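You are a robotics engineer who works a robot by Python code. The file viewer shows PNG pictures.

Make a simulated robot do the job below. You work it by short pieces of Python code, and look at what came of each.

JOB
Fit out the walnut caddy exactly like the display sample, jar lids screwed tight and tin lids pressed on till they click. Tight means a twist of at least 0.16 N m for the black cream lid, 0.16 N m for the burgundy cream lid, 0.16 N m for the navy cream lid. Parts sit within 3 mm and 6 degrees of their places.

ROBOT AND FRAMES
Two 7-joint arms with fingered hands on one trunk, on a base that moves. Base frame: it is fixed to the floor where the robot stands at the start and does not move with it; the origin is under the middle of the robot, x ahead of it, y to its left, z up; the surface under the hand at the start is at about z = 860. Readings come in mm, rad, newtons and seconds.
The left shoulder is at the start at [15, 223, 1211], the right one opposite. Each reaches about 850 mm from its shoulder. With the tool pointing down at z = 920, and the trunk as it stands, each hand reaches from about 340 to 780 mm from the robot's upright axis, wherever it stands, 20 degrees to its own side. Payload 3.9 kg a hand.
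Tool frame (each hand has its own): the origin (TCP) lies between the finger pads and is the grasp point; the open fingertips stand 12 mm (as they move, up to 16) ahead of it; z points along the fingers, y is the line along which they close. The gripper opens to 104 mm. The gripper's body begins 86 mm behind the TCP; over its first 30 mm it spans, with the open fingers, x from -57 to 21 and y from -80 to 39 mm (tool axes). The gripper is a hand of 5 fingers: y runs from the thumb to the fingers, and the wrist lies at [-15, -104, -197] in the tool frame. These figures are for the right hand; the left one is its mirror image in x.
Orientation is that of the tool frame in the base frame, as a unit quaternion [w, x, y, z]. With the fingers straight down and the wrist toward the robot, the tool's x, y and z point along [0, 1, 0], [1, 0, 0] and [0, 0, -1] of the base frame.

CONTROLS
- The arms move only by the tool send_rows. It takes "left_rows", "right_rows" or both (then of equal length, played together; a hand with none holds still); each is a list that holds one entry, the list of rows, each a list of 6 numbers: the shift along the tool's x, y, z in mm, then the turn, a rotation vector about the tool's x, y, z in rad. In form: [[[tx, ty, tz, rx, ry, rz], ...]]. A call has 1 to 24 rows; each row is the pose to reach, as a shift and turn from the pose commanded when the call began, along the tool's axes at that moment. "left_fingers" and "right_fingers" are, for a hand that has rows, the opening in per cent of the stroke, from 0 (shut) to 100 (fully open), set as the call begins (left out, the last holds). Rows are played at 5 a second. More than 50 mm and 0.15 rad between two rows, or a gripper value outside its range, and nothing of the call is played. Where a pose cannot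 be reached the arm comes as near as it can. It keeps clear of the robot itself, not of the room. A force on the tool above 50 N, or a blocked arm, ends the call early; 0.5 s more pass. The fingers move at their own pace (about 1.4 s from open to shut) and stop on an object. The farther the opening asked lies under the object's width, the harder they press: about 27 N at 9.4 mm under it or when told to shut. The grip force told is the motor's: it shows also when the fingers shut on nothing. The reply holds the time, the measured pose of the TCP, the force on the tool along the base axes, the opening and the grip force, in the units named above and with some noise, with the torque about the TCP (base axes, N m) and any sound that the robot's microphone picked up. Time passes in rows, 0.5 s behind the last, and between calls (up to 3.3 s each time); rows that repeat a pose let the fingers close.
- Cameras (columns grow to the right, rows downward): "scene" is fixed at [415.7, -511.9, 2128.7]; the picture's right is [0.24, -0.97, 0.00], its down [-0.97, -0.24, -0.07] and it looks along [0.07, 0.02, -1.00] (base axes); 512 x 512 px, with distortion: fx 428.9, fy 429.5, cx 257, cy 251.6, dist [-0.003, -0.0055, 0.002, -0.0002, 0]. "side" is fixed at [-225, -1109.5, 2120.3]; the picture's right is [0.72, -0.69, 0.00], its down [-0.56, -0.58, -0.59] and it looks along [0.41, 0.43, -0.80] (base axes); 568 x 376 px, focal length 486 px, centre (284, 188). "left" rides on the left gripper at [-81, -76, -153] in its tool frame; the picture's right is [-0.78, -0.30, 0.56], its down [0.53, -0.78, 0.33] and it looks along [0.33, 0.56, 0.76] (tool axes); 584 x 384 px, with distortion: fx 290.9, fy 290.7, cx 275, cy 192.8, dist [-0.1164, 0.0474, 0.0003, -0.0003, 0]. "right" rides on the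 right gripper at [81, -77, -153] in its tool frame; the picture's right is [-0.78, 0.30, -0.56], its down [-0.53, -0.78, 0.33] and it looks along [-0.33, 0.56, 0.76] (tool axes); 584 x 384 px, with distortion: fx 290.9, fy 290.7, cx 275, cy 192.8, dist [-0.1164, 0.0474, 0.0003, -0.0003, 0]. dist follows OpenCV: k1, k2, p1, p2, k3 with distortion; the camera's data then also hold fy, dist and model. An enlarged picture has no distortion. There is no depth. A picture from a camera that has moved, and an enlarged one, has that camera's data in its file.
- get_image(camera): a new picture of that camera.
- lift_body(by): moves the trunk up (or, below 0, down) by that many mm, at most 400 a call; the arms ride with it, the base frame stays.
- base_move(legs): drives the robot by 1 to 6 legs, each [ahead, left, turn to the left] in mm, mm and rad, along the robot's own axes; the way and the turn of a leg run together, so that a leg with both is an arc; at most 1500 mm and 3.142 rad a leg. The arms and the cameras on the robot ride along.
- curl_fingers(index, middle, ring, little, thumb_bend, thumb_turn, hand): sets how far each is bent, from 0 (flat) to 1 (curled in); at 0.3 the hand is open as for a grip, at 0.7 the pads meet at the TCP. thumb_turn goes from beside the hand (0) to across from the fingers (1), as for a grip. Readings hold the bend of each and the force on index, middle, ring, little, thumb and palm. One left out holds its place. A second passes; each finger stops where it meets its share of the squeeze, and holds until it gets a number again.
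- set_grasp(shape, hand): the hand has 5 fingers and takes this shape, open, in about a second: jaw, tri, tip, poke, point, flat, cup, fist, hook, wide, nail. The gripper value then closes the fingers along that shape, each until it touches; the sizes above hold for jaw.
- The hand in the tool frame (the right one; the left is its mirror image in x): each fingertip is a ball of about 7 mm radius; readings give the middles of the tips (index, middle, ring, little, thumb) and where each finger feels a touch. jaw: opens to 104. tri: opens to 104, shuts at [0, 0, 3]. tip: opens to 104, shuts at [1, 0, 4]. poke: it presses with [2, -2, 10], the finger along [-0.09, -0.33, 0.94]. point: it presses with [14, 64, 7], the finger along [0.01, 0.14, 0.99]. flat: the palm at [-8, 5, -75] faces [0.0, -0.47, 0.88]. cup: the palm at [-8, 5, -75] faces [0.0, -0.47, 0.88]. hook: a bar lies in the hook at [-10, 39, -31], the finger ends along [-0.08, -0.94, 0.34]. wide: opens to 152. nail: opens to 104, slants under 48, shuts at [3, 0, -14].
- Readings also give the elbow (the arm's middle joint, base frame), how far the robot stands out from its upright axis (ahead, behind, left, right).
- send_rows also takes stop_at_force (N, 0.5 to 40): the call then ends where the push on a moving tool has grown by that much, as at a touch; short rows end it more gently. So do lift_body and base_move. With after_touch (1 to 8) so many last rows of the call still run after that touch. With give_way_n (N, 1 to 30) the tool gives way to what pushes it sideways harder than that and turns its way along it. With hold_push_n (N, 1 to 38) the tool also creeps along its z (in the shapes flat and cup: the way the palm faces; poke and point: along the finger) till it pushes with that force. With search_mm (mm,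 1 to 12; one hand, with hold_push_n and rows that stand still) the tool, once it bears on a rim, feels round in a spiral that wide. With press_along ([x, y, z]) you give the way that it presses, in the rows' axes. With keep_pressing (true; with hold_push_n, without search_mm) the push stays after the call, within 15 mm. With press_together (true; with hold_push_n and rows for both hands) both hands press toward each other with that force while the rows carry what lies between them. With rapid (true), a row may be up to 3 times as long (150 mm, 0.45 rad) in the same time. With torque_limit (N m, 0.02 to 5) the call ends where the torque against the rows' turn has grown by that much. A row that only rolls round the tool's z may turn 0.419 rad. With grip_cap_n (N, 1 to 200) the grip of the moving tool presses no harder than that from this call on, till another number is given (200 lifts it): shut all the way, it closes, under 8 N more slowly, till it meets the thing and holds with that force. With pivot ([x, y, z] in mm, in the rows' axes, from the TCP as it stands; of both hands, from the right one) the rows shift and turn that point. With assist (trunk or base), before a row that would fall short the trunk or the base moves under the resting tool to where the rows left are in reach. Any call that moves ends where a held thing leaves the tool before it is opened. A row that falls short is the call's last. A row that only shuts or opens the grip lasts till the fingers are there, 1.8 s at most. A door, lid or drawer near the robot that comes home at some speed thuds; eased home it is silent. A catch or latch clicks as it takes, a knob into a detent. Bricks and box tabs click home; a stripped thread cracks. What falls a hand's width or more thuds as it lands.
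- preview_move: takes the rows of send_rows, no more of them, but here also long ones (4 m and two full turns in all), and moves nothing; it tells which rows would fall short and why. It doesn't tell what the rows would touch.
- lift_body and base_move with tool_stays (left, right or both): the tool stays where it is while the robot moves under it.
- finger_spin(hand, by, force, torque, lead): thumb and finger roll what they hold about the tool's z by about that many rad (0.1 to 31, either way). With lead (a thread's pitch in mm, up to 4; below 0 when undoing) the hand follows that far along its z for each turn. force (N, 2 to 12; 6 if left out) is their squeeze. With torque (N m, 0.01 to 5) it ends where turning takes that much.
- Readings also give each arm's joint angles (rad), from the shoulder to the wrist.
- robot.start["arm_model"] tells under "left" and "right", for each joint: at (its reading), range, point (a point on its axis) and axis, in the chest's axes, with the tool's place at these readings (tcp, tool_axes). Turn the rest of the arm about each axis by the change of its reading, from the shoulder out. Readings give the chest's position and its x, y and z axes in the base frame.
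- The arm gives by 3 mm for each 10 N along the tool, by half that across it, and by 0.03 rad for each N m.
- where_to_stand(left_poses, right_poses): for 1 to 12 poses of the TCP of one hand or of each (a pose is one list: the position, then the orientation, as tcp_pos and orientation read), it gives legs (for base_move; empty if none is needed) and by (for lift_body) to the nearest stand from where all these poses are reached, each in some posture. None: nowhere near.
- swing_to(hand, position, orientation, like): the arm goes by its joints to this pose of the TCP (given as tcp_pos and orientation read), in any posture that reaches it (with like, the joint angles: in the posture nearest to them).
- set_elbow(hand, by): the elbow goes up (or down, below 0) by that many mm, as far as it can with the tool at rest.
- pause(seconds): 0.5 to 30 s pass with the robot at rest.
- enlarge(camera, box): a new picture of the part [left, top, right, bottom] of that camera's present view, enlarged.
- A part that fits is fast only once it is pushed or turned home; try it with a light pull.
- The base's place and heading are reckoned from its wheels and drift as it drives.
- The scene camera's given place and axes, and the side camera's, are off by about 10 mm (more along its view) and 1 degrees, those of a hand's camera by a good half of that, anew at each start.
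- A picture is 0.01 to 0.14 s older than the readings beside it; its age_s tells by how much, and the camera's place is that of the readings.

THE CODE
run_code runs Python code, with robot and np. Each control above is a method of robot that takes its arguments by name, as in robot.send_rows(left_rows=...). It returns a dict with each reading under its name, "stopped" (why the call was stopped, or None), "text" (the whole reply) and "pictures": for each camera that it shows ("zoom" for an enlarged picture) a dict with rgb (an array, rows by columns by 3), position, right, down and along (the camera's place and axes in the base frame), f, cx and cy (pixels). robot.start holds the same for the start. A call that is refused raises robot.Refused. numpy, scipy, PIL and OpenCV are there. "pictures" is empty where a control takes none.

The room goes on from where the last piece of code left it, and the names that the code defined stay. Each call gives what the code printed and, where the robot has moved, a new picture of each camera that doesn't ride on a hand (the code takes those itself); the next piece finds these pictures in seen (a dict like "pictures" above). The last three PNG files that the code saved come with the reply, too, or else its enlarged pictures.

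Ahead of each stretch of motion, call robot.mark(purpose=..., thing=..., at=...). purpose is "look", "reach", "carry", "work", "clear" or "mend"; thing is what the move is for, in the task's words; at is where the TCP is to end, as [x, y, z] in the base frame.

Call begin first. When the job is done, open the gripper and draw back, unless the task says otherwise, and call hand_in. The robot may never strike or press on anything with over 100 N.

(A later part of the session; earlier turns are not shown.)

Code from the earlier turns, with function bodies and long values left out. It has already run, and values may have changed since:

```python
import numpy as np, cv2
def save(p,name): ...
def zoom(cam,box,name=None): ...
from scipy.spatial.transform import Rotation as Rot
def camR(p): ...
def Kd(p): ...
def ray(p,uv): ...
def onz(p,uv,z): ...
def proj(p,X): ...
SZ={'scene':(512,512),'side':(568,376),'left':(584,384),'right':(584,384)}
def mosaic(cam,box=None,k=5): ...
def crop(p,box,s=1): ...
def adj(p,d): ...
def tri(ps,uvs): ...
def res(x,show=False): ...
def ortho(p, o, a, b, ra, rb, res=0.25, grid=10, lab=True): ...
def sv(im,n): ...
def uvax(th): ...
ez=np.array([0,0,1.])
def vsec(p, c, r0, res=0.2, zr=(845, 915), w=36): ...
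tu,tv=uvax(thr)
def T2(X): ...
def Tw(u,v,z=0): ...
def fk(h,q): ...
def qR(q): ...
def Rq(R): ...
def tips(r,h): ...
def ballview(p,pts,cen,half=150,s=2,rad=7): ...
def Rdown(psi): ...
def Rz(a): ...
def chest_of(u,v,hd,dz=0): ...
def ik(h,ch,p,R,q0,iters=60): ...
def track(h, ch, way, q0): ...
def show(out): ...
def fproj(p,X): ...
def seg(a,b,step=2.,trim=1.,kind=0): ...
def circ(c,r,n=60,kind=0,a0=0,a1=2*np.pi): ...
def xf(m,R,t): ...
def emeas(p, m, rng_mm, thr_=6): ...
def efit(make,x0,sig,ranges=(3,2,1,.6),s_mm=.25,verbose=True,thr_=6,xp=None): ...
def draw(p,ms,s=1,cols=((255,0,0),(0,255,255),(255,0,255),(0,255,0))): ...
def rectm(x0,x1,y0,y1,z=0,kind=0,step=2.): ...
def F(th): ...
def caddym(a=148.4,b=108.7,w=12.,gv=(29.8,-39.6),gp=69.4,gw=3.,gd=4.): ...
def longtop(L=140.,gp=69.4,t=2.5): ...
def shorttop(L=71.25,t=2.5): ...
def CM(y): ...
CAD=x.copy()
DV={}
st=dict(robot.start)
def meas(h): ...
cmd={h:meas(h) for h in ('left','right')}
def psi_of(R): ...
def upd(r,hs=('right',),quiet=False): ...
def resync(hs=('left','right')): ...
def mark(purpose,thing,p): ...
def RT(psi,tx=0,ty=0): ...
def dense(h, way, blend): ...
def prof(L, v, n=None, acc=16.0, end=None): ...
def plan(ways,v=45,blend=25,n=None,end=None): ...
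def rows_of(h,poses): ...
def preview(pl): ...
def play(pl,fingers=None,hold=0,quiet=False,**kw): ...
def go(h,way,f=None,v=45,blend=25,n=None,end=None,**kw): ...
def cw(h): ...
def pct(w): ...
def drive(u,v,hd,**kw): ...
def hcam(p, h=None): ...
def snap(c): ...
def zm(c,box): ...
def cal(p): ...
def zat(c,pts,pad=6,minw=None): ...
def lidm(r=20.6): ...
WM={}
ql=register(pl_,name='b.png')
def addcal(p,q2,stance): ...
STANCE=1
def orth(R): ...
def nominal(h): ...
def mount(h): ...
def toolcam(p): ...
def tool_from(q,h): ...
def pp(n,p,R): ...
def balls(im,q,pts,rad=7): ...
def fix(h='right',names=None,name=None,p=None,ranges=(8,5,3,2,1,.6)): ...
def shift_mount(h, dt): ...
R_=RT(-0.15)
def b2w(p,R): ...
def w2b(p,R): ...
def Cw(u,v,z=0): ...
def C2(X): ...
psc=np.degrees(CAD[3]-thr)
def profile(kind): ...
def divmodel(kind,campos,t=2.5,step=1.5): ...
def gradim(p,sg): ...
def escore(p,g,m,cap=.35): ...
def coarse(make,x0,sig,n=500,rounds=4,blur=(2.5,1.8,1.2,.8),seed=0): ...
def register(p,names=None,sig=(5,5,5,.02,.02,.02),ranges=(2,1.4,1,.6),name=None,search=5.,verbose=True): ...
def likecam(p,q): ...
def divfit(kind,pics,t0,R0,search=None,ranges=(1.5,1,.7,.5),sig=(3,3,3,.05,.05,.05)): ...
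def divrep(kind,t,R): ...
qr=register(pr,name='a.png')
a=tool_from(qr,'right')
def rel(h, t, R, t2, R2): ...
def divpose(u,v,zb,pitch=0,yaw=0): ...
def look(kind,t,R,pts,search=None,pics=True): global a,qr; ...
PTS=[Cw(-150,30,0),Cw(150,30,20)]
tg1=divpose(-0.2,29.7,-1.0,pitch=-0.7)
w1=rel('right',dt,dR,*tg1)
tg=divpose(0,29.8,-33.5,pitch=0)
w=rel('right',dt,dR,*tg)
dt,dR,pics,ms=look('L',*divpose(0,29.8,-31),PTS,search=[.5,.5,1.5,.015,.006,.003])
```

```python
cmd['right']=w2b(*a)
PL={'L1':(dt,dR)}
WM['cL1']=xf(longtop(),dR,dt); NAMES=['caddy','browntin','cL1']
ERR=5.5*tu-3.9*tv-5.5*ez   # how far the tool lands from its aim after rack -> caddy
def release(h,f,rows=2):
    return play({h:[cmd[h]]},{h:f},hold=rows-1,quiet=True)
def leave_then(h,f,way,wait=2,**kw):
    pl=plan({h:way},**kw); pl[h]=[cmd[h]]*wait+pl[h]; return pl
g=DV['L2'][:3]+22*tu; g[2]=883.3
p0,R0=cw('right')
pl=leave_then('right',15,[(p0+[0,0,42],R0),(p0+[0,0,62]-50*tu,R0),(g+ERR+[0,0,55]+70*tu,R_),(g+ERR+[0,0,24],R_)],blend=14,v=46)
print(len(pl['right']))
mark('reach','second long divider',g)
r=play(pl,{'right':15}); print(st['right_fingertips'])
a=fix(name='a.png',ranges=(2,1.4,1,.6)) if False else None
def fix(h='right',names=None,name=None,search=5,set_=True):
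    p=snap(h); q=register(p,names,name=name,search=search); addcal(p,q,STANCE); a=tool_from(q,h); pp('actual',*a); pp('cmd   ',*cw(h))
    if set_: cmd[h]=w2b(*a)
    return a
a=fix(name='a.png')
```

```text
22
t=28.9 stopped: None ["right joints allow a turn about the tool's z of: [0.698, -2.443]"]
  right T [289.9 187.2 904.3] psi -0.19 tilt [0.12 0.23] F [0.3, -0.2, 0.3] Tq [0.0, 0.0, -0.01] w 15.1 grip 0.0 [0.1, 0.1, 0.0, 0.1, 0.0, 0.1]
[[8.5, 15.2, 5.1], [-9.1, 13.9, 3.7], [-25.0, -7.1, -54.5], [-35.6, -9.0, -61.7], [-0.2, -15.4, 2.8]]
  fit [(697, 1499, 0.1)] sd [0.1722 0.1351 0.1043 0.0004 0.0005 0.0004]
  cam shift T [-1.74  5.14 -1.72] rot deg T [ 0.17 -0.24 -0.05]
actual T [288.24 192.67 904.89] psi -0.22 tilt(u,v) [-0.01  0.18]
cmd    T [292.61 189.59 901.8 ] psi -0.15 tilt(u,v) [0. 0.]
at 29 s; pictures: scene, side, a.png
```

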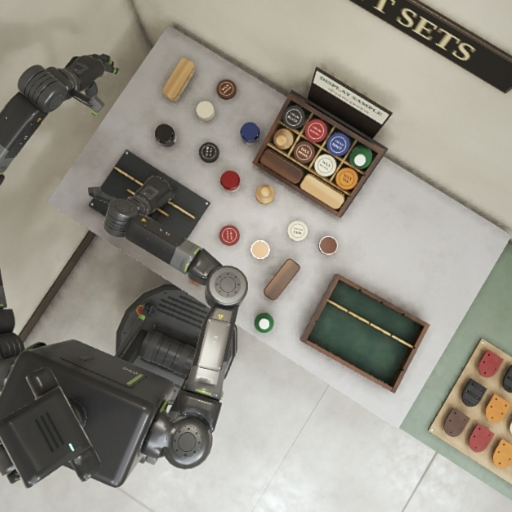

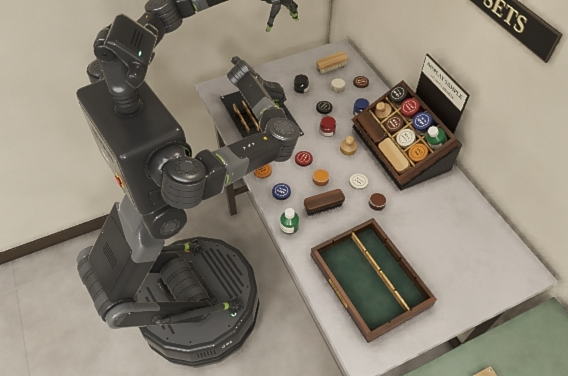

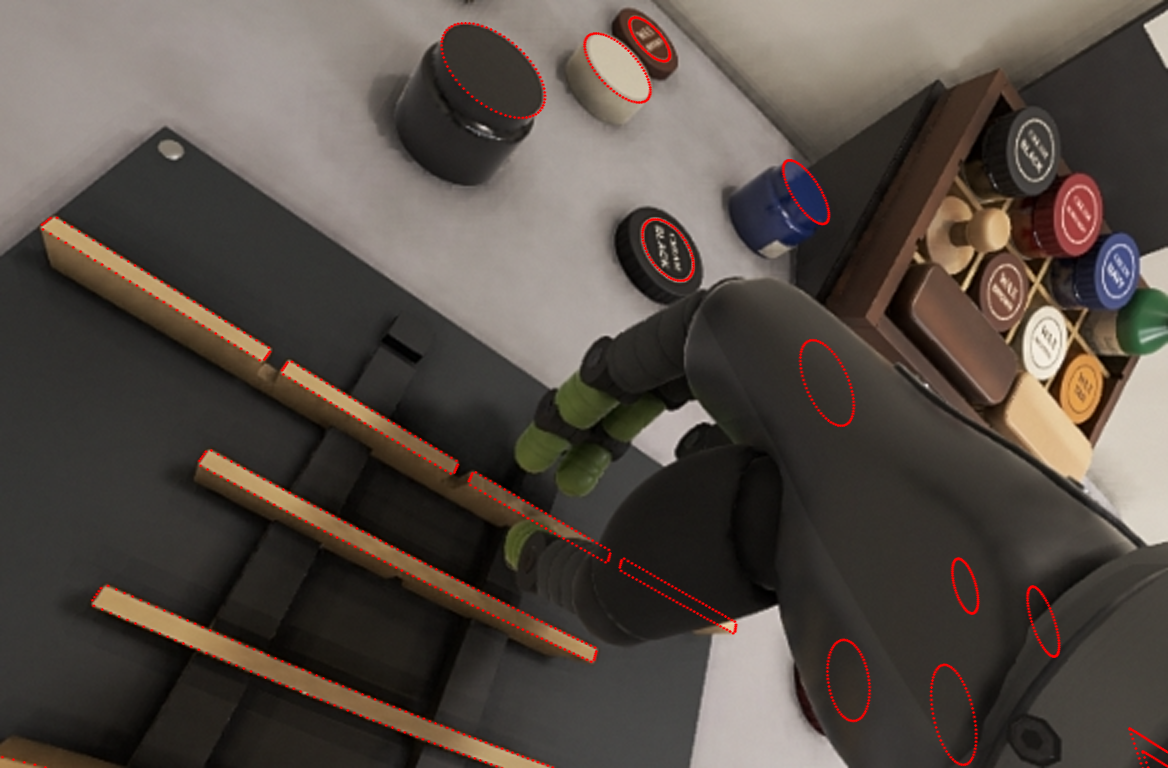

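```python
g[2]=883.6
go('right',[(g,R_)],n=3,blend=0,quiet=True); print(st['right_force'],st['right_finger forces'])
play({'right':[cmd['right']]},{'right':0},hold=2,grip_cap_n=16); print(st['right_fingertips'],st.get('right_touch'))
a=fix(); inh=a[1].T@(DV['L2'][:3]-a[0]); print(inh)
del WM['L2']
assert st['right_finger_force']>8
# expected turn of the divider in the grip: half of what the first one did
Rin=Rot.from_rotvec(np.radians([4.2,-2.5,4.8])*.7).as_matrix()@np.diag([-1,1,-1.])
tg=divpose(0,-39.6,14); Rp=tg[1]@Rin.T; hov=tg[0]-Rp@inh-ERR
p0=cw('right')[0]
pl=plan({'right':[(p0+[0,0,30],R_),(p0+[0,0,66]+40*tu+10*tv,R_),(Tw(720,215,965),Rp),(hov+[0,0,22]-25*tu,Rp),(hov,Rp)]},blend=14,v=44)
mark('carry','second long divider',Cw(22,-39.6,-13))
r=play(pl); print(st['right_fingertips'],st.get('right_touch'))
PTS=[Cw(-150,-40,0),Cw(150,-40,30)]
dt,dR,pics,ms=look('L',*tg,PTS,search=[2,2,2,.04,.025,.035])
```

```text
[-0.1, 0.9, -0.2] [0.0, 0.0, 0.0, 0.1, 0.0, 0.1]
t=31.6 stopped: None ["right joints allow a turn about the tool's z of: [0.698, -2.269]"]
  right T [288.7 189.1 883.4] psi -0.12 tilt [-0.2   0.28] F [3.8, -0.3, 0.5] Tq [0.04, -0.04, 0.01] w 3.0 grip 15.7 [7.7, 7.9, 0.1, 0.0, 13.0, 0.1]
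[[7.7, 7.4, 4.1], [-9.6, 8.2, 3.6], [-24.8, -7.6, -63.2], [-36.1, -8.3, -69.3], [0.7, -7.4, 2.5]] [[8.6, 2.8, 4.0], [-8.8, 3.4, 3.8], None, None, [0.5, -1.6, 1.5]]
  fit [(585, 1392, 0.23)] sd [0.176  0.1323 0.1189 0.0005 0.0005 0.0005]
  cam shift T [-1.15  5.93  0.16] rot deg T [-0.09 -0.06 -0.12]
actual T [286.92 193.46 884.32] psi -0.33 tilt(u,v) [-0.17 -0.38]
cmd    T [287.11 193.49 883.6 ] psi -0.15 tilt(u,v) [-0. -0.]
[21.81646299 -0.10448504 -1.71062205]
t=37.1 stopped: None ["right joints allow a turn about the tool's z of: [0.0, -2.793]"]
  right T [1015.   140.8  937.3] psi 6.78 tilt [3.39 1.27] F [0.0, 0.0, 0.0] Tq [0.02, 0.0, -0.02] w 2.9 grip 16.1 [6.6, 7.5, 0.0, 0.0, 14.0, 0.0]
[[7.7, 7.4, 4.1], [-7.9, 6.5, 3.8], [-24.7, -4.4, -66.1], [-36.3, -4.2, -70.9], [-0.8, -6.9, 2.4]] [[7.8, 3.2, 2.3], [-7.9, 2.5, 3.9], None, None, [-1.1, -1.9, 1.3]]
  fit [(201, 473, 0.26), (520, 849, 0.11), (532, 804, 0.05)] sd [0.0442 0.0425 0.0941 0.0021 0.0009 0.0004]
  bottom ends (caddy u,v,z): [-141.75  -44.61   21.61] [138.02 -27.59  13.78] top centre [ -1.2  -36.95  39.67] rot(uvz) deg [2.27 1.67 3.45] lean 2.31
  actual T [1017.8   142.07  937.95] psi 6.76 tilt(u,v) [-2.06  2.76]
  cmd    T [1013.51  142.72  939.88] psi 6.62 tilt(u,v) [-2.    2.77]
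  in hand [22.04 -0.69 -1.81] [ 0.67 -0.12  0.06]
at 37 s; pictures: scene, side, a.png
```

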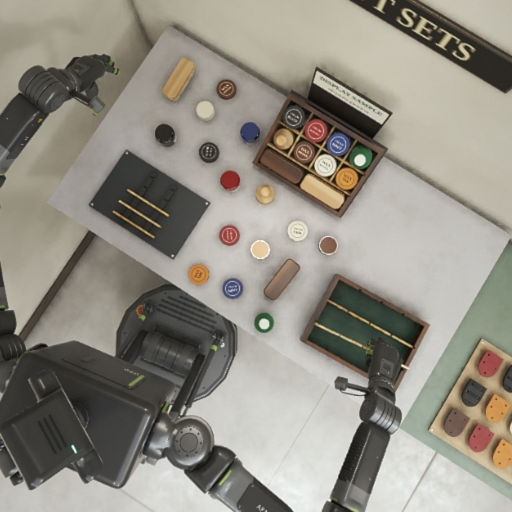

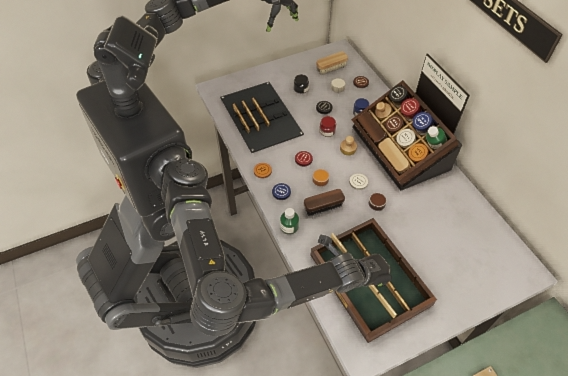

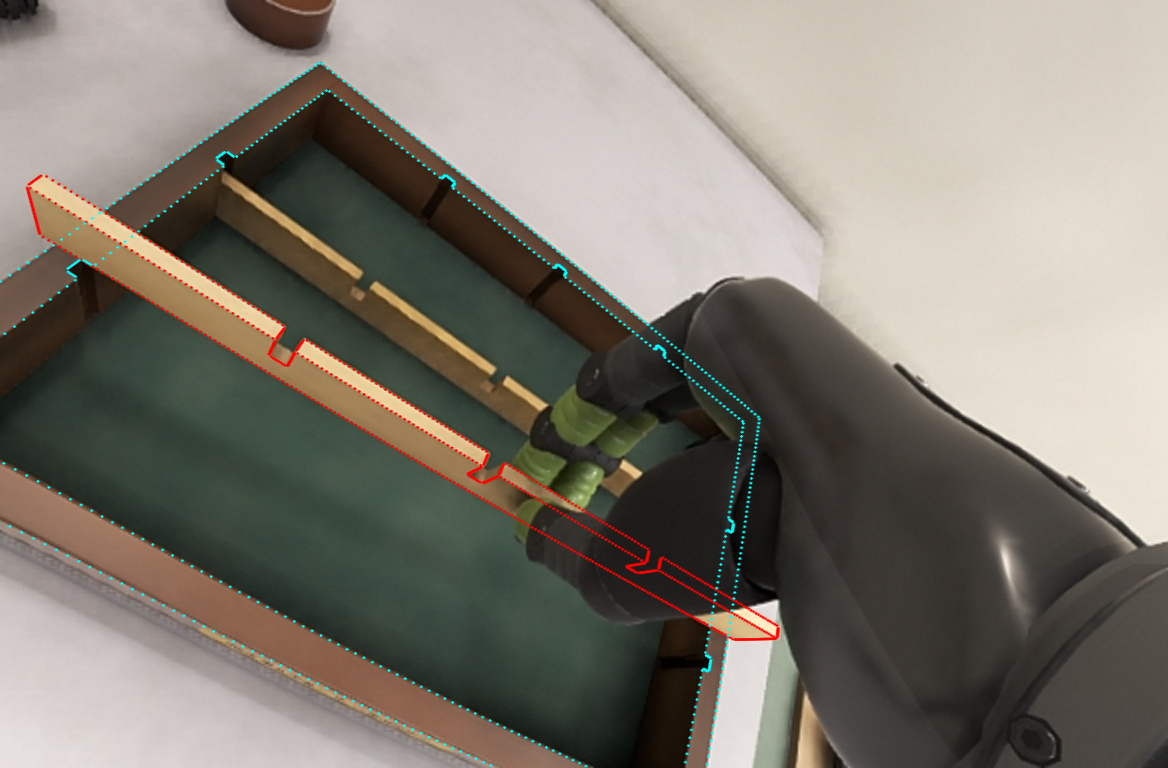

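```python
cmd['right']=w2b(*a); ERR=4.4*tu-1.8*tv-2.5*ez
tg=divpose(0,-39.6,3.2,pitch=-0.5); w=rel('right',dt,dR,*tg)
go('right',[w],n=4,blend=0,hold=1)
dt,dR,pics,ms=look('L',*tg,PTS,pics=False)
```

```text
t=38.5 stopped: None ["right joints allow a turn about the tool's z of: [0.0, 0.0]"]
  right T [1016.8  135.5  923.2] psi 3.34 tilt [ 0.39 -0.14] F [0.0, 0.1, -1.1] Tq [0.02, 0.0, 0.01] w 2.6 grip 16.2 [7.2, 7.4, 0.1, 0.1, 14.6, 0.0]
  fit [(352, 473, 0.12), (403, 849, 0.18), (507, 804, 0.06)] sd [0.0498 0.0342 0.0889 0.0021 0.0009 0.0003]
  bottom ends (caddy u,v,z): [-138.63  -41.81    1.74] [141.73 -39.78   6.41] top centre [  1.18 -40.71  26.07] rot(uvz) deg [-0.24 -0.96  0.41] lean -0.24
  actual T [1020.3   138.01  923.69] psi 3.24 tilt(u,v) [0.4  0.51]
  cmd    T [1019.2   138.08  924.25] psi 3.37 tilt(u,v) [0.34 0.69]
  in hand [21.74 -1.71 -3.27] [ 0.72 -0.52 -0.48]
at 39 s; pictures: scene, side, 170_zoom.png, 171_zoom.png
```

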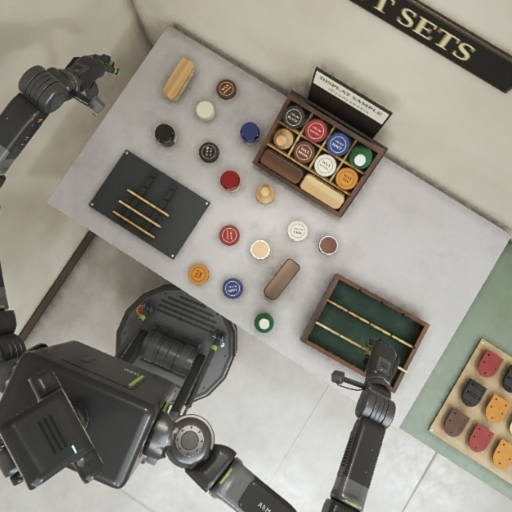

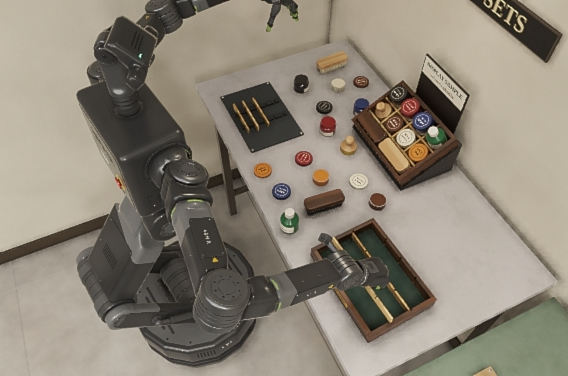

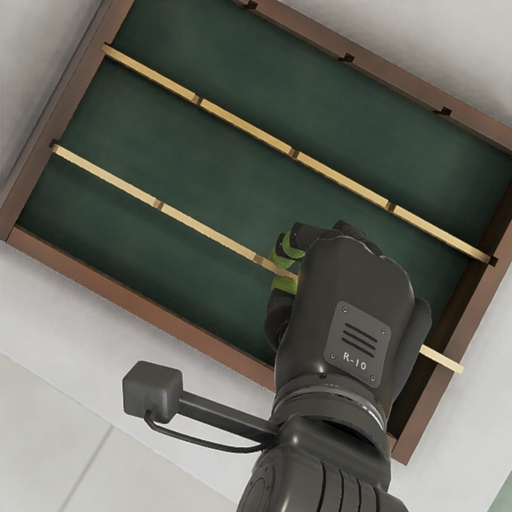

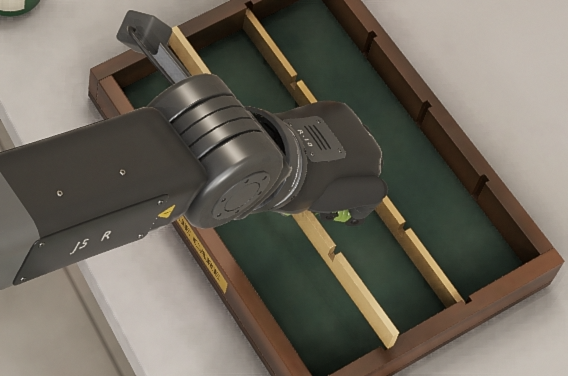

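```python
cmd['right']=w2b(*a)
mark('work','second long divider',Cw(22,-39.6,-13))
tg1=divpose(0.2,-39.6,3.6,pitch=-0.9); tg=divpose(0.2,-39.6,-0.2,pitch=-0.9)
w1=rel('right',dt,dR,*tg1); w=rel('right',dt,dR,*tg)
play({'right':[w2b(*w1),w2b(*w1),w2b(*w)]},hold=1)
def small(pics,ms): sv(draw(pics[2],[ms[2][1],WM['caddy']],1),'a.png')
dt,dR,pics,ms=look('L',*tg,PTS,pics=False); small(pics,ms)
```

```text
t=39.5 stopped: None ["right joints allow a turn about the tool's z of: [0.0, 0.0]"]
  right T [1015.3  138.3  919.2] psi 3.16 tilt [ 0.69 -0.34] F [-0.3, 0.0, 0.1] Tq [0.01, -0.01, -0.01] w 2.6 grip 16.1 [7.4, 7.1, 0.1, 0.0, 14.5, 0.0]
  fit [(345, 473, 0.12), (399, 849, 0.18), (489, 804, 0.06)] sd [0.0491 0.0357 0.0947 0.0021 0.001  0.0004]
  bottom ends (caddy u,v,z): [-140.82  -39.12    1.28] [ 1.3958e+02 -3.9180e+01  1.0000e-01] top centre [ -0.53 -39.16  22.69] rot(uvz) deg [ 0.04  0.24 -0.01] lean 0.04
  actual T [1018.56  139.36  919.76] psi 3.00 tilt(u,v) [0.46 0.84]
  cmd    T [1018.93  138.9   919.4 ] psi 2.82 tilt(u,v) [0.34 0.75]
  in hand [21.78 -1.68 -3.85] [ 0.77  0.75 -0.29]
at 39 s; pictures: scene, side, a.png
```

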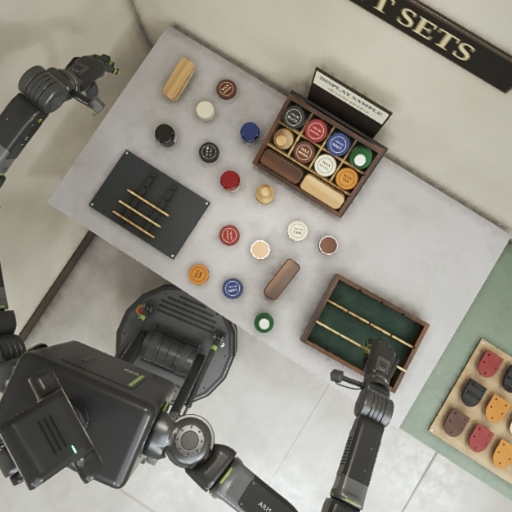

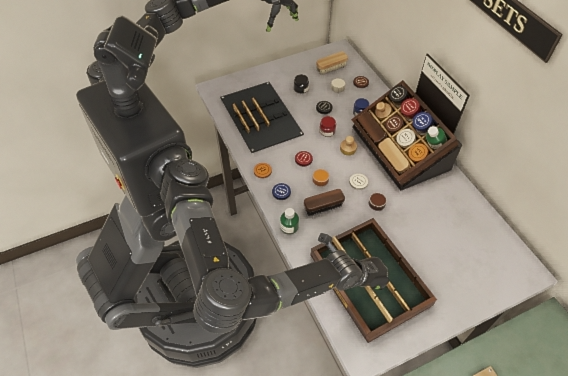

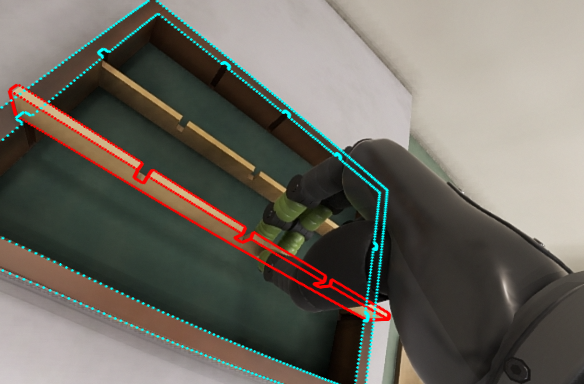

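```python
cmd['right']=w2b(*a); p0,R0=cw('right')
d1=F(CAD[3])@[0.65,-0.45,0]
play({'right':[w2b(p0+d1,R0),w2b(p0+d1-[0,0,.7],R0),w2b(p0+d1-[0,0,3],R0)]},hold=1)
dt,dR,pics,ms=look('L',dt+d1-[0,0,3],dR,PTS,pics=False,search=[.8,.8,1.5,.015,.012,.006]); small(pics,ms)
```

```text
t=40.4 stopped: None ["right joints allow a turn about the tool's z of: [0.0, 0.0]"]
  right T [1016.7  137.2  917.5] psi 3.16 tilt [ 0.76 -0.43] F [-0.2, 0.7, -0.1] Tq [0.0, 0.01, 0.02] w 1.9 grip 15.8 [7.1, 6.5, 0.0, 0.0, 13.7, 0.0]
  fit [(331, 473, 0.15), (415, 849, 0.2), (490, 804, 0.06)] sd [0.0462 0.036  0.0897 0.0021 0.0009 0.0003]
  bottom ends (caddy u,v,z): [-139.1   -39.43   -8.26] [141.11 -40.63   2.  ] top centre [  0.2  -40.03  18.85] rot(uvz) deg [-0.   -2.1  -0.25] lean 0.00
  actual T [1019.37  138.62  917.3 ] psi 3.00 tilt(u,v) [0.48 0.83]
  cmd    T [1019.24  138.95  916.76] psi 3.00 tilt(u,v) [0.46 0.84]
  in hand [21.83 -1.77 -2.49] [ 0.8  -1.58 -0.08]
at 40 s; pictures: scene, side, a.png
```

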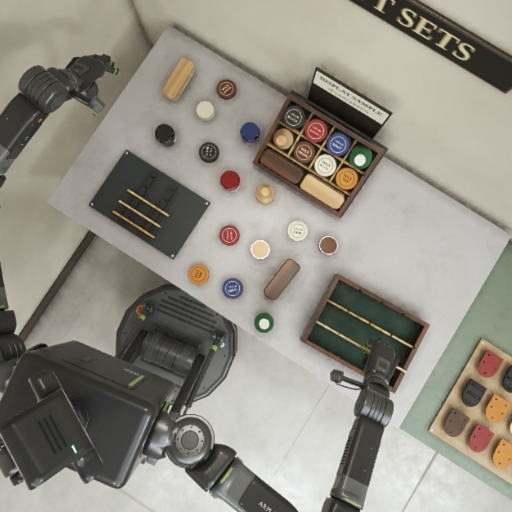

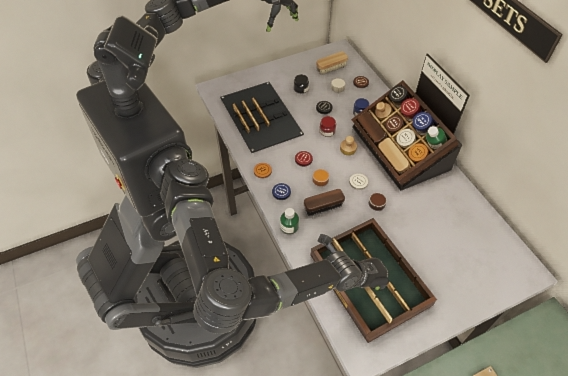

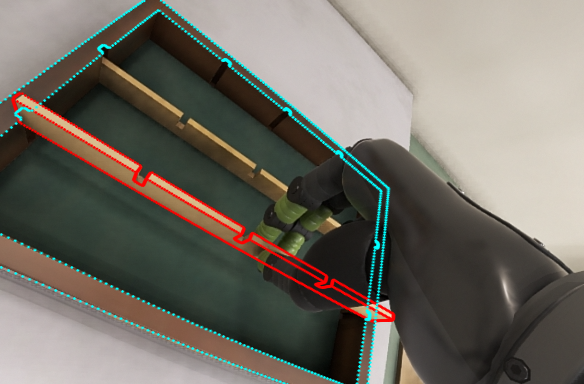

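```python
cmd['right']=w2b(*a)
def swing(about,dpsi,d,dpitch=0):
    p0,R0=cw('right'); Q=Rz(np.radians(dpsi))@Rot.from_rotvec(F(CAD[3])[:,1]*np.radians(dpitch)).as_matrix(); return about+Q@(p0-about)+F(CAD[3])@np.array(d,float),Q@R0
le=dt+dR@[-140,0,-14]
w1=swing(le,0.25,[-1.0,0,0]); w2=swing(le,0.25,[-1.0,0,0],0.9)
play({'right':[w2b(*w1),w2b(*w1),w2b(*w2)]},hold=1)
dt,dR,pics,ms=look('L',*divpose(-.3,-39.6,-5.5,-1.2),PTS,pics=False,search=[.8,.8,1.5,.015,.015,.006]); small(pics,ms)
```

```text
t=41.5 stopped: None ["right joints allow a turn about the tool's z of: [0.0, 0.0]"]
  right T [1015.5  138.3  915.1] psi 3.08 tilt [1.03 0.35] F [0.8, 0.0, 0.4] Tq [0.0, 0.0, 0.01] w 1.8 grip 16.2 [7.4, 6.9, 0.0, 0.1, 14.2, 0.0]
  fit [(321, 473, 0.12), (394, 849, 0.18), (497, 804, 0.07)] sd [0.0491 0.0353 0.0985 0.0022 0.0011 0.0004]
  bottom ends (caddy u,v,z): [-139.7   -39.45  -12.09] [140.39 -38.13   1.03] top centre [ -0.68 -38.79  16.45] rot(uvz) deg [-0.01 -2.68  0.27] lean -0.01
  actual T [1018.35  140.31  914.85] psi 2.99 tilt(u,v) [-0.28  0.89]
  cmd    T [1018.57  139.28  914.77] psi 3.24 tilt(u,v) [-0.43  0.78]
  in hand [21.82 -2.28 -2.26] [ 0.91 -2.91 -0.6 ]
at 42 s; pictures: scene, side, a.png
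```

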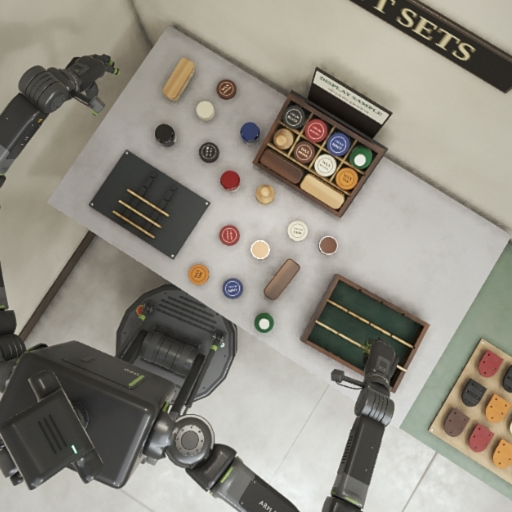

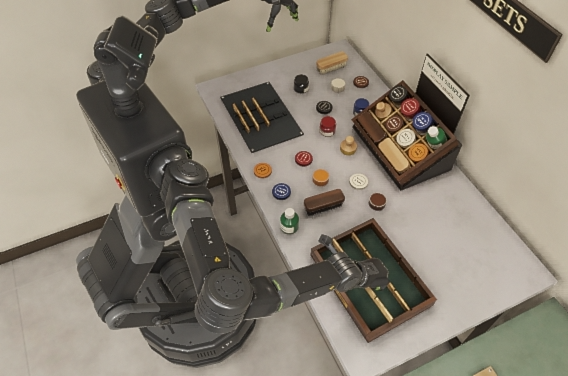

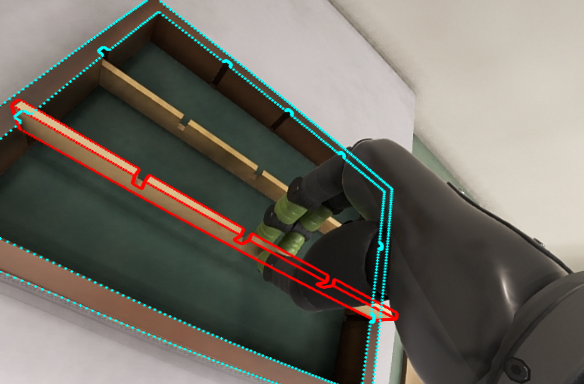

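```python
def closeups(ptsl,cams_=('right','side','scene'),name='a.png',w=40):
    rows=[]
    for X in ptsl:
        row=[]
        for c in cams_:
            if c in('right','left'):
                base=qr if c=='right' else ql; uv=fproj(base,np.array([X]))[0]; W,H=SZ[c]; x0=np.clip(uv[0]-48,0,W-97); y0=np.clip(uv[1]-32,0,H-64); q=likecam(zm(c,[x0,y0,x0+97,y0+64]),base)
            else: q=cal(zat(c,[X],4))
            uv=fproj(q,np.array([X]))[0]; ppm=q['f']/((X-q['position'])@q['along']); s=400/(w*ppm)
            M=np.array([[s,0,200-uv[0]*s],[0,s,200-uv[1]*s]]); im=cv2.warpAffine(q['rgb'],M,(400,400),flags=cv2.INTER_CUBIC)
            row.append((255*(im/255.)**.7).astype(np.uint8))
        rows.append(np.hstack(row))
    sv(np.vstack(rows),name)
closeups([Cw(-138,-39.6,3),Cw(138,-39.6,3)])
```

```text
at 42 s; pictures: a.png
```

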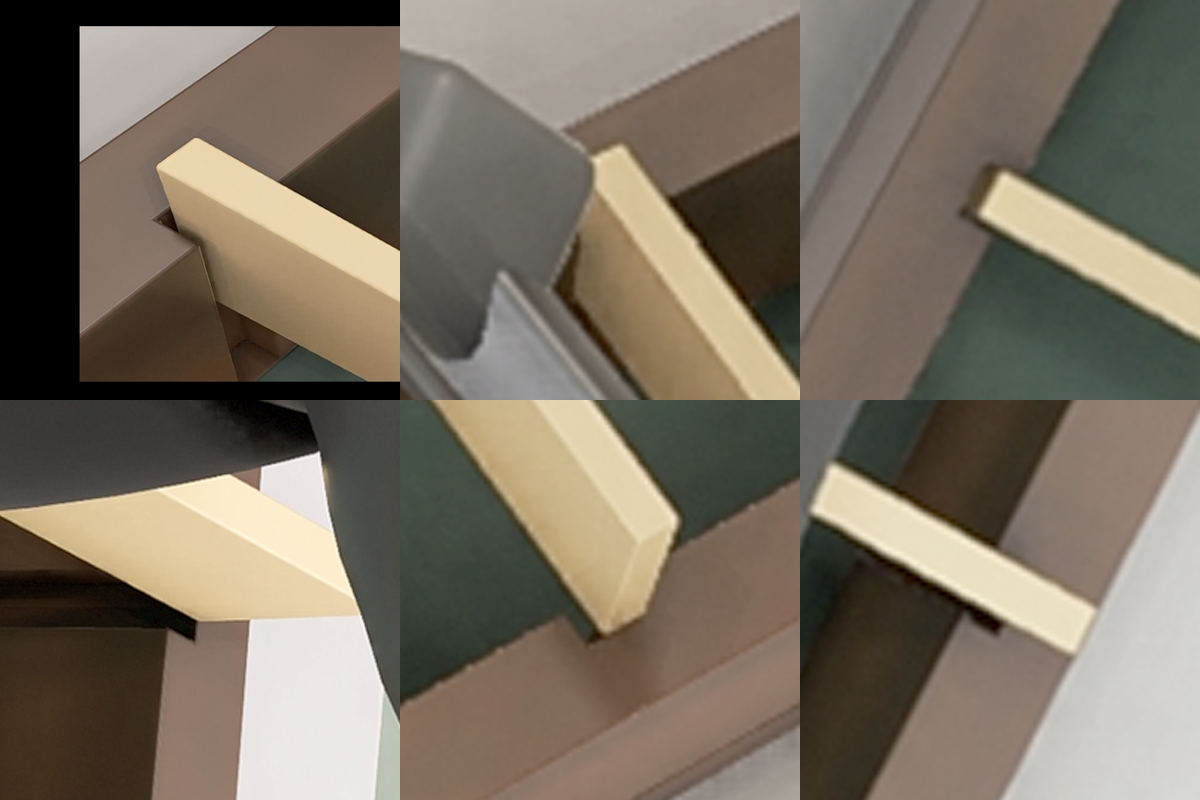

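```python
cmd['right']=w2b(*a); p0,R0=cw('right'); grip=p0+R0@[0,0,3]
ws=[swing(grip,0,[-1.0,0,0],0.1)]+[swing(grip,-0.02*k,[-1.1,-0.22*k,-0.1*k],0.1+0.28*k) for k in range(1,9)]
play({'right':[w2b(*w) for w in ws]})
dt,dR,pics,ms=look('L',*divpose(-.3,-39.6,-7,-1.2),PTS,pics=False,search=[.8,.8,1.5,.015,.018,.006]); small(pics,ms)
```

```text
t=43.4 stopped: None ["right joints allow a turn about the tool's z of: [0.0, 0.0]"]
  right T [1014.1  137.6  914.9] psi 2.98 tilt [1.64 2.39] F [2.7, -3.2, -1.1] Tq [-0.07, -0.02, 0.0] w 1.9 grip 16.1 [8.1, 7.4, 0.1, 0.0, 13.2, 0.0]
  fit [(315, 473, 0.23), (409, 849, 0.14), (490, 804, 0.07)] sd [0.0467 0.0402 0.1036 0.0021 0.0011 0.0004]
  bottom ends (caddy u,v,z): [-140.63  -39.7   -11.93] [139.57 -39.77  -1.38] top centre [ -1.36 -40.38  15.32] rot(uvz) deg [ 1.69 -2.16  0.02] lean 1.69
  actual T [1018.03  138.08  914.05] psi 2.74 tilt(u,v) [-2.25  0.85]
  cmd    T [1017.48  138.5   914.04] psi 2.79 tilt(u,v) [-2.61  0.77]
  in hand [22.1  -1.77 -1.16] [-0.74 -4.35 -0.61]
at 43 s; pictures: scene, side, a.png
```

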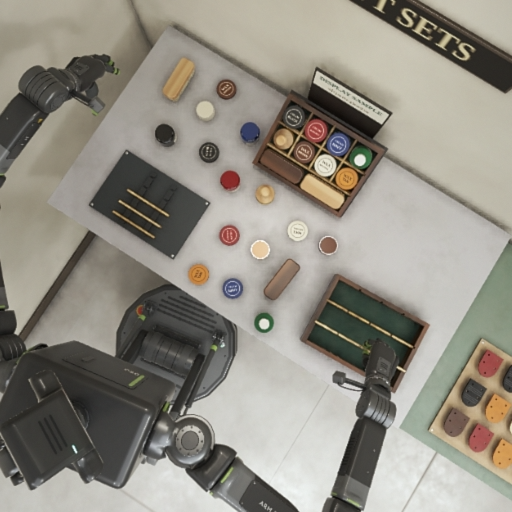

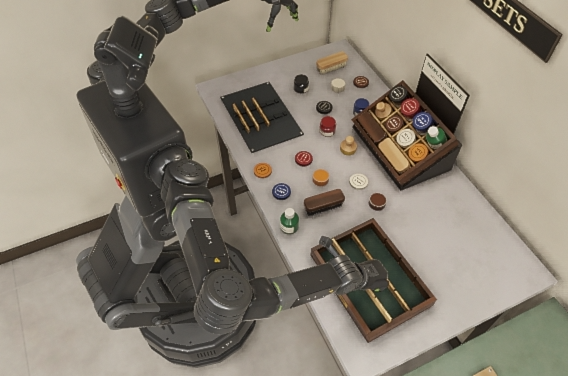

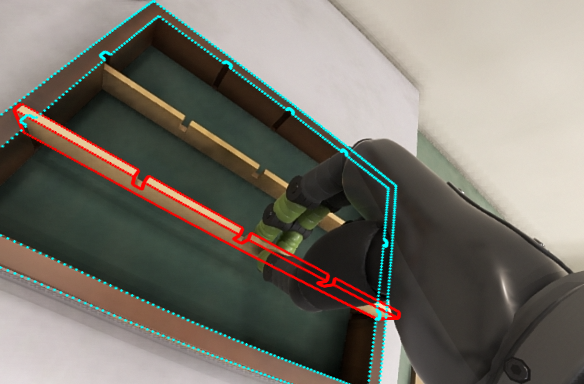

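```python
cmd['right']=w2b(*a); p0,R0=cw('right'); grip=p0+R0@[0,0,3]
w1=swing(grip,0,[0.6,0.6,-3],0.8); w2=swing(grip,0,[1.0,0.7,-28.5],1.6)
r=go('right',[w1,w2],n=8,blend=0,stop_at_force=5)
dt,dR,pics,ms=look('L',*divpose(0,-39.6,-31.5),PTS,pics=False,search=[.5,.5,1.5,.015,.01,.003]); small(pics,ms)
```

```text
t=45.9 stopped: stopped in row 8 (right hand): the force on the tool changed by as much as was asked; the commanded pose now lies on the row's line, as far along as the tool got ["right joints allow a turn about the tool's z of: [0.0, 0.0]", "stopped in row 8 (right hand): the force on the tool changed by as much as was asked; the commanded pose now lies on the row's line, as far along as the tool got"]
  right T [1016.5  136.3  889. ] psi 3.27 tilt [2.34 3.93] F [0.9, 0.2, 1.9] Tq [-0.04, 0.0, 0.02] w 2.5 grip 16.2 [8.2, 7.2, 0.0, 0.0, 15.1, 0.0]
  fit [(257, 473, 0.14), (419, 849, 0.16), (451, 804, 0.06)] sd [0.0627 0.0385 0.1092 0.0023 0.0013 0.0005]
  bottom ends (caddy u,v,z): [-140.21  -40.01  -31.65] [140.19 -40.19 -30.57] top centre [ -0.09 -40.22  -9.11] rot(uvz) deg [ 0.33 -0.22 -0.04] lean 0.33
  actual T [1019.12  138.73  888.36] psi 3.23 tilt(u,v) [-4.2   0.65]
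  cmd    T [1016.54  136.31  889.  ] psi 3.27 tilt(u,v) [-4.47  0.94]
  in hand [22.08 -1.99 -1.67] [ 0.56 -4.38 -0.02]
at 46 s; pictures: scene, side, a.png
```

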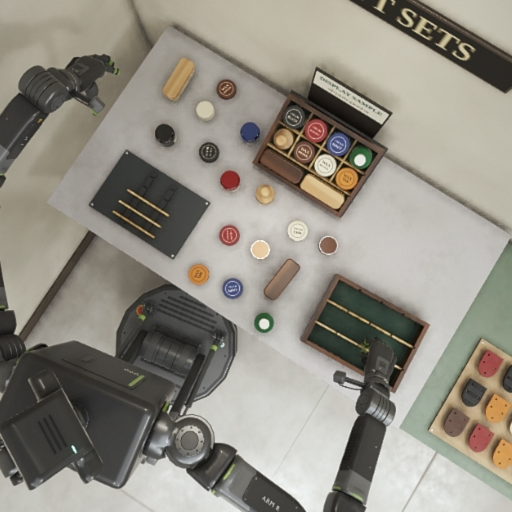

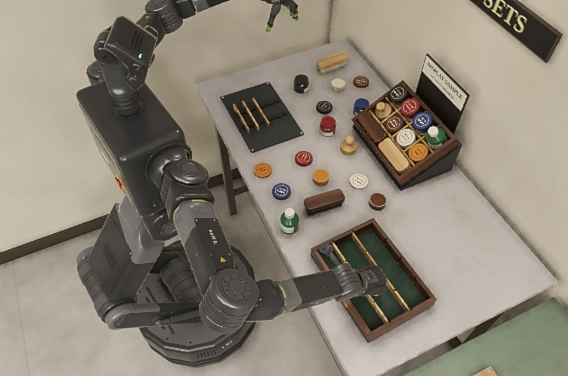

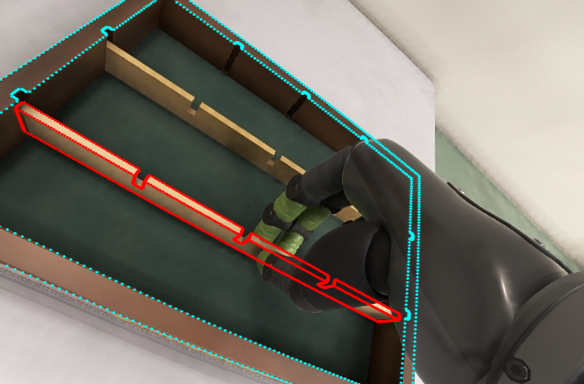

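```python
cmd['right']=w2b(*a)
PL['L2']=(dt,dR); WM['cL2']=xf(longtop(),dR,dt); NAMES=['caddy','browntin','cL1','cL2']
def fetch_short(n,label,via=None):
    global g
    g=DV[n][:3]-26*tu; g[2]=883.5
    p0,R0=cw('right')
    way=[(p0+[0,0,42],R0)]+(via or [(p0+[0,0,66]-50*tu+15*tv,R0),(Tw(720,215,960),R_)])+[(g+ERR+[0,0,55]+70*tu,R_),(g+ERR+[0,0,24],R_)]
    pl=leave_then('right',15,way,blend=14,v=46); preview(pl); return pl
pl=fetch_short('S1','')
mark('reach','short divider',g)
r=play(pl,{'right':15})
a=fix()
sv(snap('right')['rgb'],'a.png')
```

```text
preview 24 rows: every row is in reach
right fingertips at the last pose, as now bent (base frame): [[606.0, -115.0, 912.0], [601.0, -132.0, 911.0], [585.0, -144.0, 981.0], [580.0, -155.0, 986.0], [590.0, -118.0, 913.0]]
t=52.8 stopped: None ["right joints allow a turn about the tool's z of: [0.349, -2.269]"]
  right T [241.  155.8 910.2] psi -0.28 tilt [0.21 0.29] F [-0.4, 0.3, 0.5] Tq [0.01, -0.02, -0.03] w 15.8 grip 0.1 [0.0, 0.0, 0.0, 0.1, 0.0, 0.1]
  fit [(449, 1297, 0.15)] sd [0.2528 0.2373 0.1591 0.0006 0.0006 0.0005]
  cam shift T [-0.86  5.44 -0.91] rot deg T [ 0.16 -0.09  0.07]
actual T [239.15 161.48 909.15] psi -0.18 tilt(u,v) [-0.25  0.23]
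cmd    T [244.   156.47 905.  ] psi -0.15 tilt(u,v) [0. 0.]
at 53 s; pictures: scene, side, a.png
```

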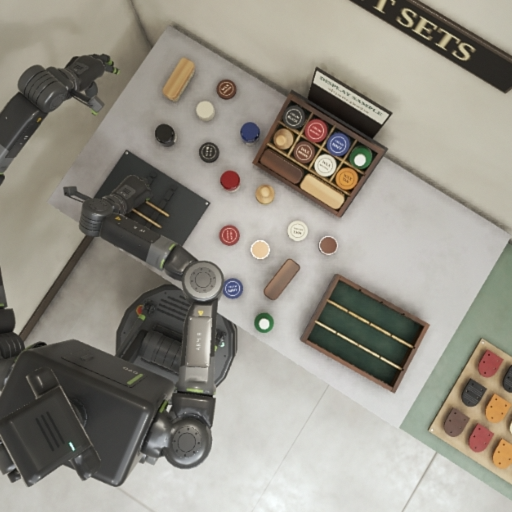

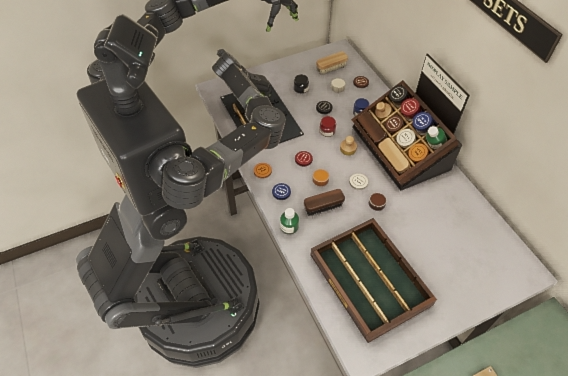

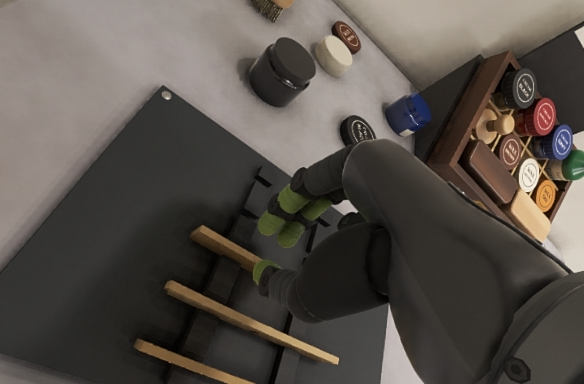

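```python
def survey(items=('L1','L2')):
    global CAD
    zs=cal(zat('scene',[Cw(-150,-110),Cw(150,110),Cw(-150,110),Cw(150,-110)],2)); zd=cal(zat('side',[Cw(-150,-110),Cw(150,110),Cw(-150,110),Cw(150,-110)],2))
    m0=CM(CAD[4:]); x=efit(lambda x:[(q,xf(m0,F(x[3]),x[:3])) for q in (zs,zd)],CAD[:4],[2,2,2,.01],ranges=(2,1,.7,.6)); print('caddy moved',C2(x[:3]).round(2),np.degrees(x[3]-CAD[3]).round(3))
    out={}
    for n in items:
        k=n[0]; m=longtop(140.2,69.45) if k=='L' else shorttop(71.3); t,R=PL[n]; a0=np.arctan2(R[1,1],R[0,1])
        y=efit(lambda y:[(q,xf(m,F(y[3])@Rot.from_rotvec([0,y[4],0]).as_matrix(),y[:3])) for q in (zs,zd)],[*t,a0,0],[1,1,1,.01,.01],ranges=(1.2,.8,.6),verbose=False)
        print(n,C2(y[:3]).round(2),'yaw %.2f pitch %.2f'%(np.degrees((y[3]-CAD[3]+np.pi)%(2*np.pi)-np.pi),np.degrees(y[4]))); out[n]=y
    return x,out,zs,zd
x,SV,zs,zd=survey()
for n in ('L1','L2'): y=SV[n]; WM['c'+n]=xf(longtop(140.2,69.45),F(y[3]),y[:3]); PL[n]=(y[:3],F(y[3]))
def grab_short(n):
    global inh,a
    go('right',[(g,R_)],n=3,blend=0,quiet=True); print(st['right_force'],st['right_finger forces'])
    play({'right':[cmd['right']]},{'right':0},hold=2,grip_cap_n=16); print(st['right_fingertips'],st.get('right_touch'))
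    a=fix(); inh=a[1].T@(DV[n][:3]-a[0]); print(inh); del WM[n]
    assert st['right_finger_force']>8
grab_short('S1')
VS=29.2  # centre of a short divider along the caddy's depth
tg=divpose(69.45,VS,12,yaw=-90); Rp=RT(psc-90); hov=tg[0]-Rp@inh-ERR; p0=cw('right')[0]
pl=plan({'right':[(p0+[0,0,30],R_),(p0+[0,0,66]+40*tu+10*tv,R_),(Tw(720,240,965),RT(-40)),(hov+[0,0,22]-25*tu,Rp),(hov,Rp)]},blend=14,v=46)
preview(pl)
```

```text
fit [(606, 770, 0.11), (613, 770, 0.08)] sd [0.0272 0.0256 0.0598 0.0002]
caddy moved [-0.16 -0.07  0.03] -0.019
L1 [-0.51 29.35 -9.46] yaw 0.01 pitch 0.01
L2 [  0.11 -40.25  -8.88] yaw -0.04 pitch 0.04
[0.2, 0.1, -0.5] [0.0, 0.1, 0.0, 0.0, 0.0, 0.0]
t=55.4 stopped: None ["right joints allow a turn about the tool's z of: [0.175, -2.269]"]
  right T [239.6 155.  884.6] psi -0.28 tilt [-0.23  0.12] F [3.4, -0.5, -0.1] Tq [0.02, -0.05, -0.02] w 0.0 grip 16.3 [9.8, 8.1, 0.1, 0.1, 14.4, 0.0]
[[6.4, 7.7, 5.3], [-9.1, 7.2, 4.3], [-25.1, -6.7, -61.9], [-36.6, -8.0, -67.0], [-1.4, -7.6, 3.1]] [[7.4, 3.0, 4.9], [-9.2, 4.2, 4.2], None, None, [-0.5, -3.3, 3.1]]
  fit [(486, 1191, 0.17)] sd [0.2241 0.2051 0.1642 0.0006 0.0006 0.0004]
  cam shift T [-1.15  5.35 -1.19] rot deg T [ 0.   -0.15 -0.05]
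actual T [237.54 158.93 883.34] psi -0.35 tilt(u,v) [ 0.12 -0.26]
cmd    T [239.6  158.27 883.5 ] psi -0.15 tilt(u,v) [ 0. -0.]
[-28.07429109  -0.49975158  -2.40825427]
preview 23 rows: every row is in reach
right fingertips at the last pose, as now bent (base frame): [[409.0, -931.0, 932.0], [394.0, -926.0, 933.0], [382.0, -909.0, 999.0], [372.0, -905.0, 1004.0], [406.0, -914.0, 934.0]]
at 55 s; pictures: scene, side, 209_zoom.png, 210_zoom.png
```

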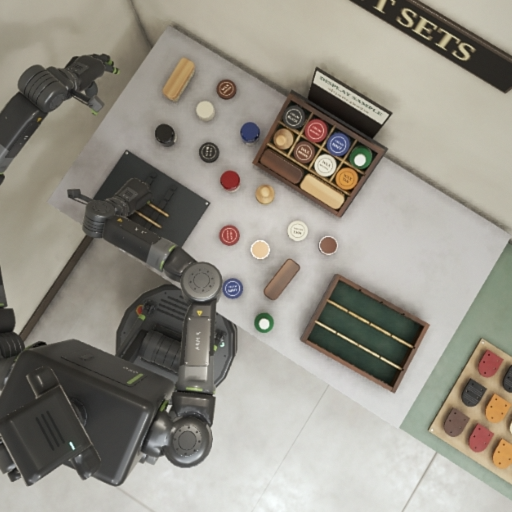

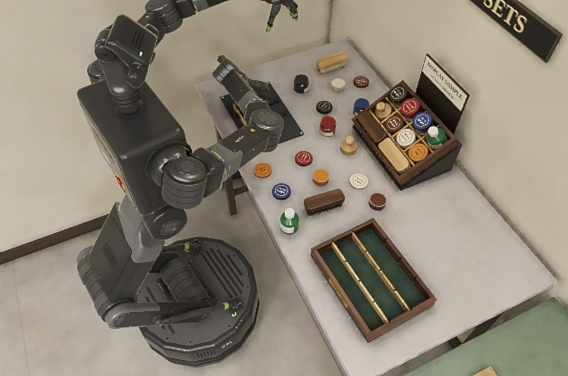

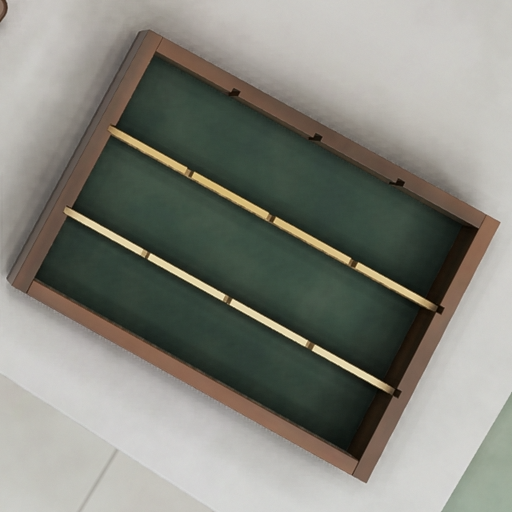

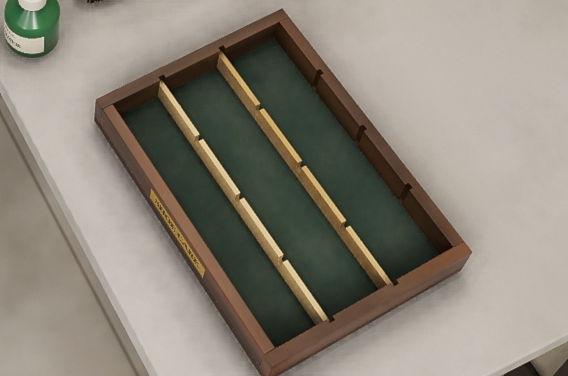

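```python
mark('carry','short divider',Cw(69.4,57,-12))
r=play(pl); print(st['right_joint angles'])
PTS=[Cw(69,-60,0),Cw(69,115,30),Cw(0,30,0)]
dt,dR,pics,ms=look('S',*tg,PTS,search=[2.5,2.5,2.5,.03,.025,.03])
sv(np.hstack([draw(pics[0],[ms[0][1]],1),cv2.copyMakeBorder(draw(pics[1],[ms[1][1]],1),0,136,0,0,0)]),'b.png')
```

```text
t=61.0 stopped: None ["right joints allow a turn about the tool's z of: [1.222, -2.793]"]
  right T [1058.7  233.   932.3] psi -86.81 tilt [-0.05  0.47] F [-0.2, -0.4, 0.0] Tq [0.0, 0.0, 0.01] w 0.0 grip 15.7 [7.7, 7.9, 0.1, 0.1, 15.4, 0.0]
[1.271, 1.353, -1.401, 1.442, 0.895, -1.574, 1.824]
  fit [(70, 411, 0.36), (170, 453, 0.07), (102, 456, 0.38)] sd [0.1154 0.0677 0.1771 0.0038 0.004  0.0013]
  bottom ends (caddy u,v,z): [ 68.04 103.43  11.51] [ 76.11 -38.92   8.94] top centre [73.27 31.92 32.19] rot(uvz) deg [ -1.68   3.16 -86.7 ] lean -3.07
  actual T [1065.73  233.48  932.22] psi -86.96 tilt(u,v) [-0.39 -0.51]
  cmd    T [1057.28  238.63  934.8 ] psi -86.70 tilt(u,v) [0. 0.]
  in hand [-21.78  -0.43  -0.5 ] [ 2.67  1.42 -3.55]
at 61 s; pictures: scene, side, a.png, b.png
```

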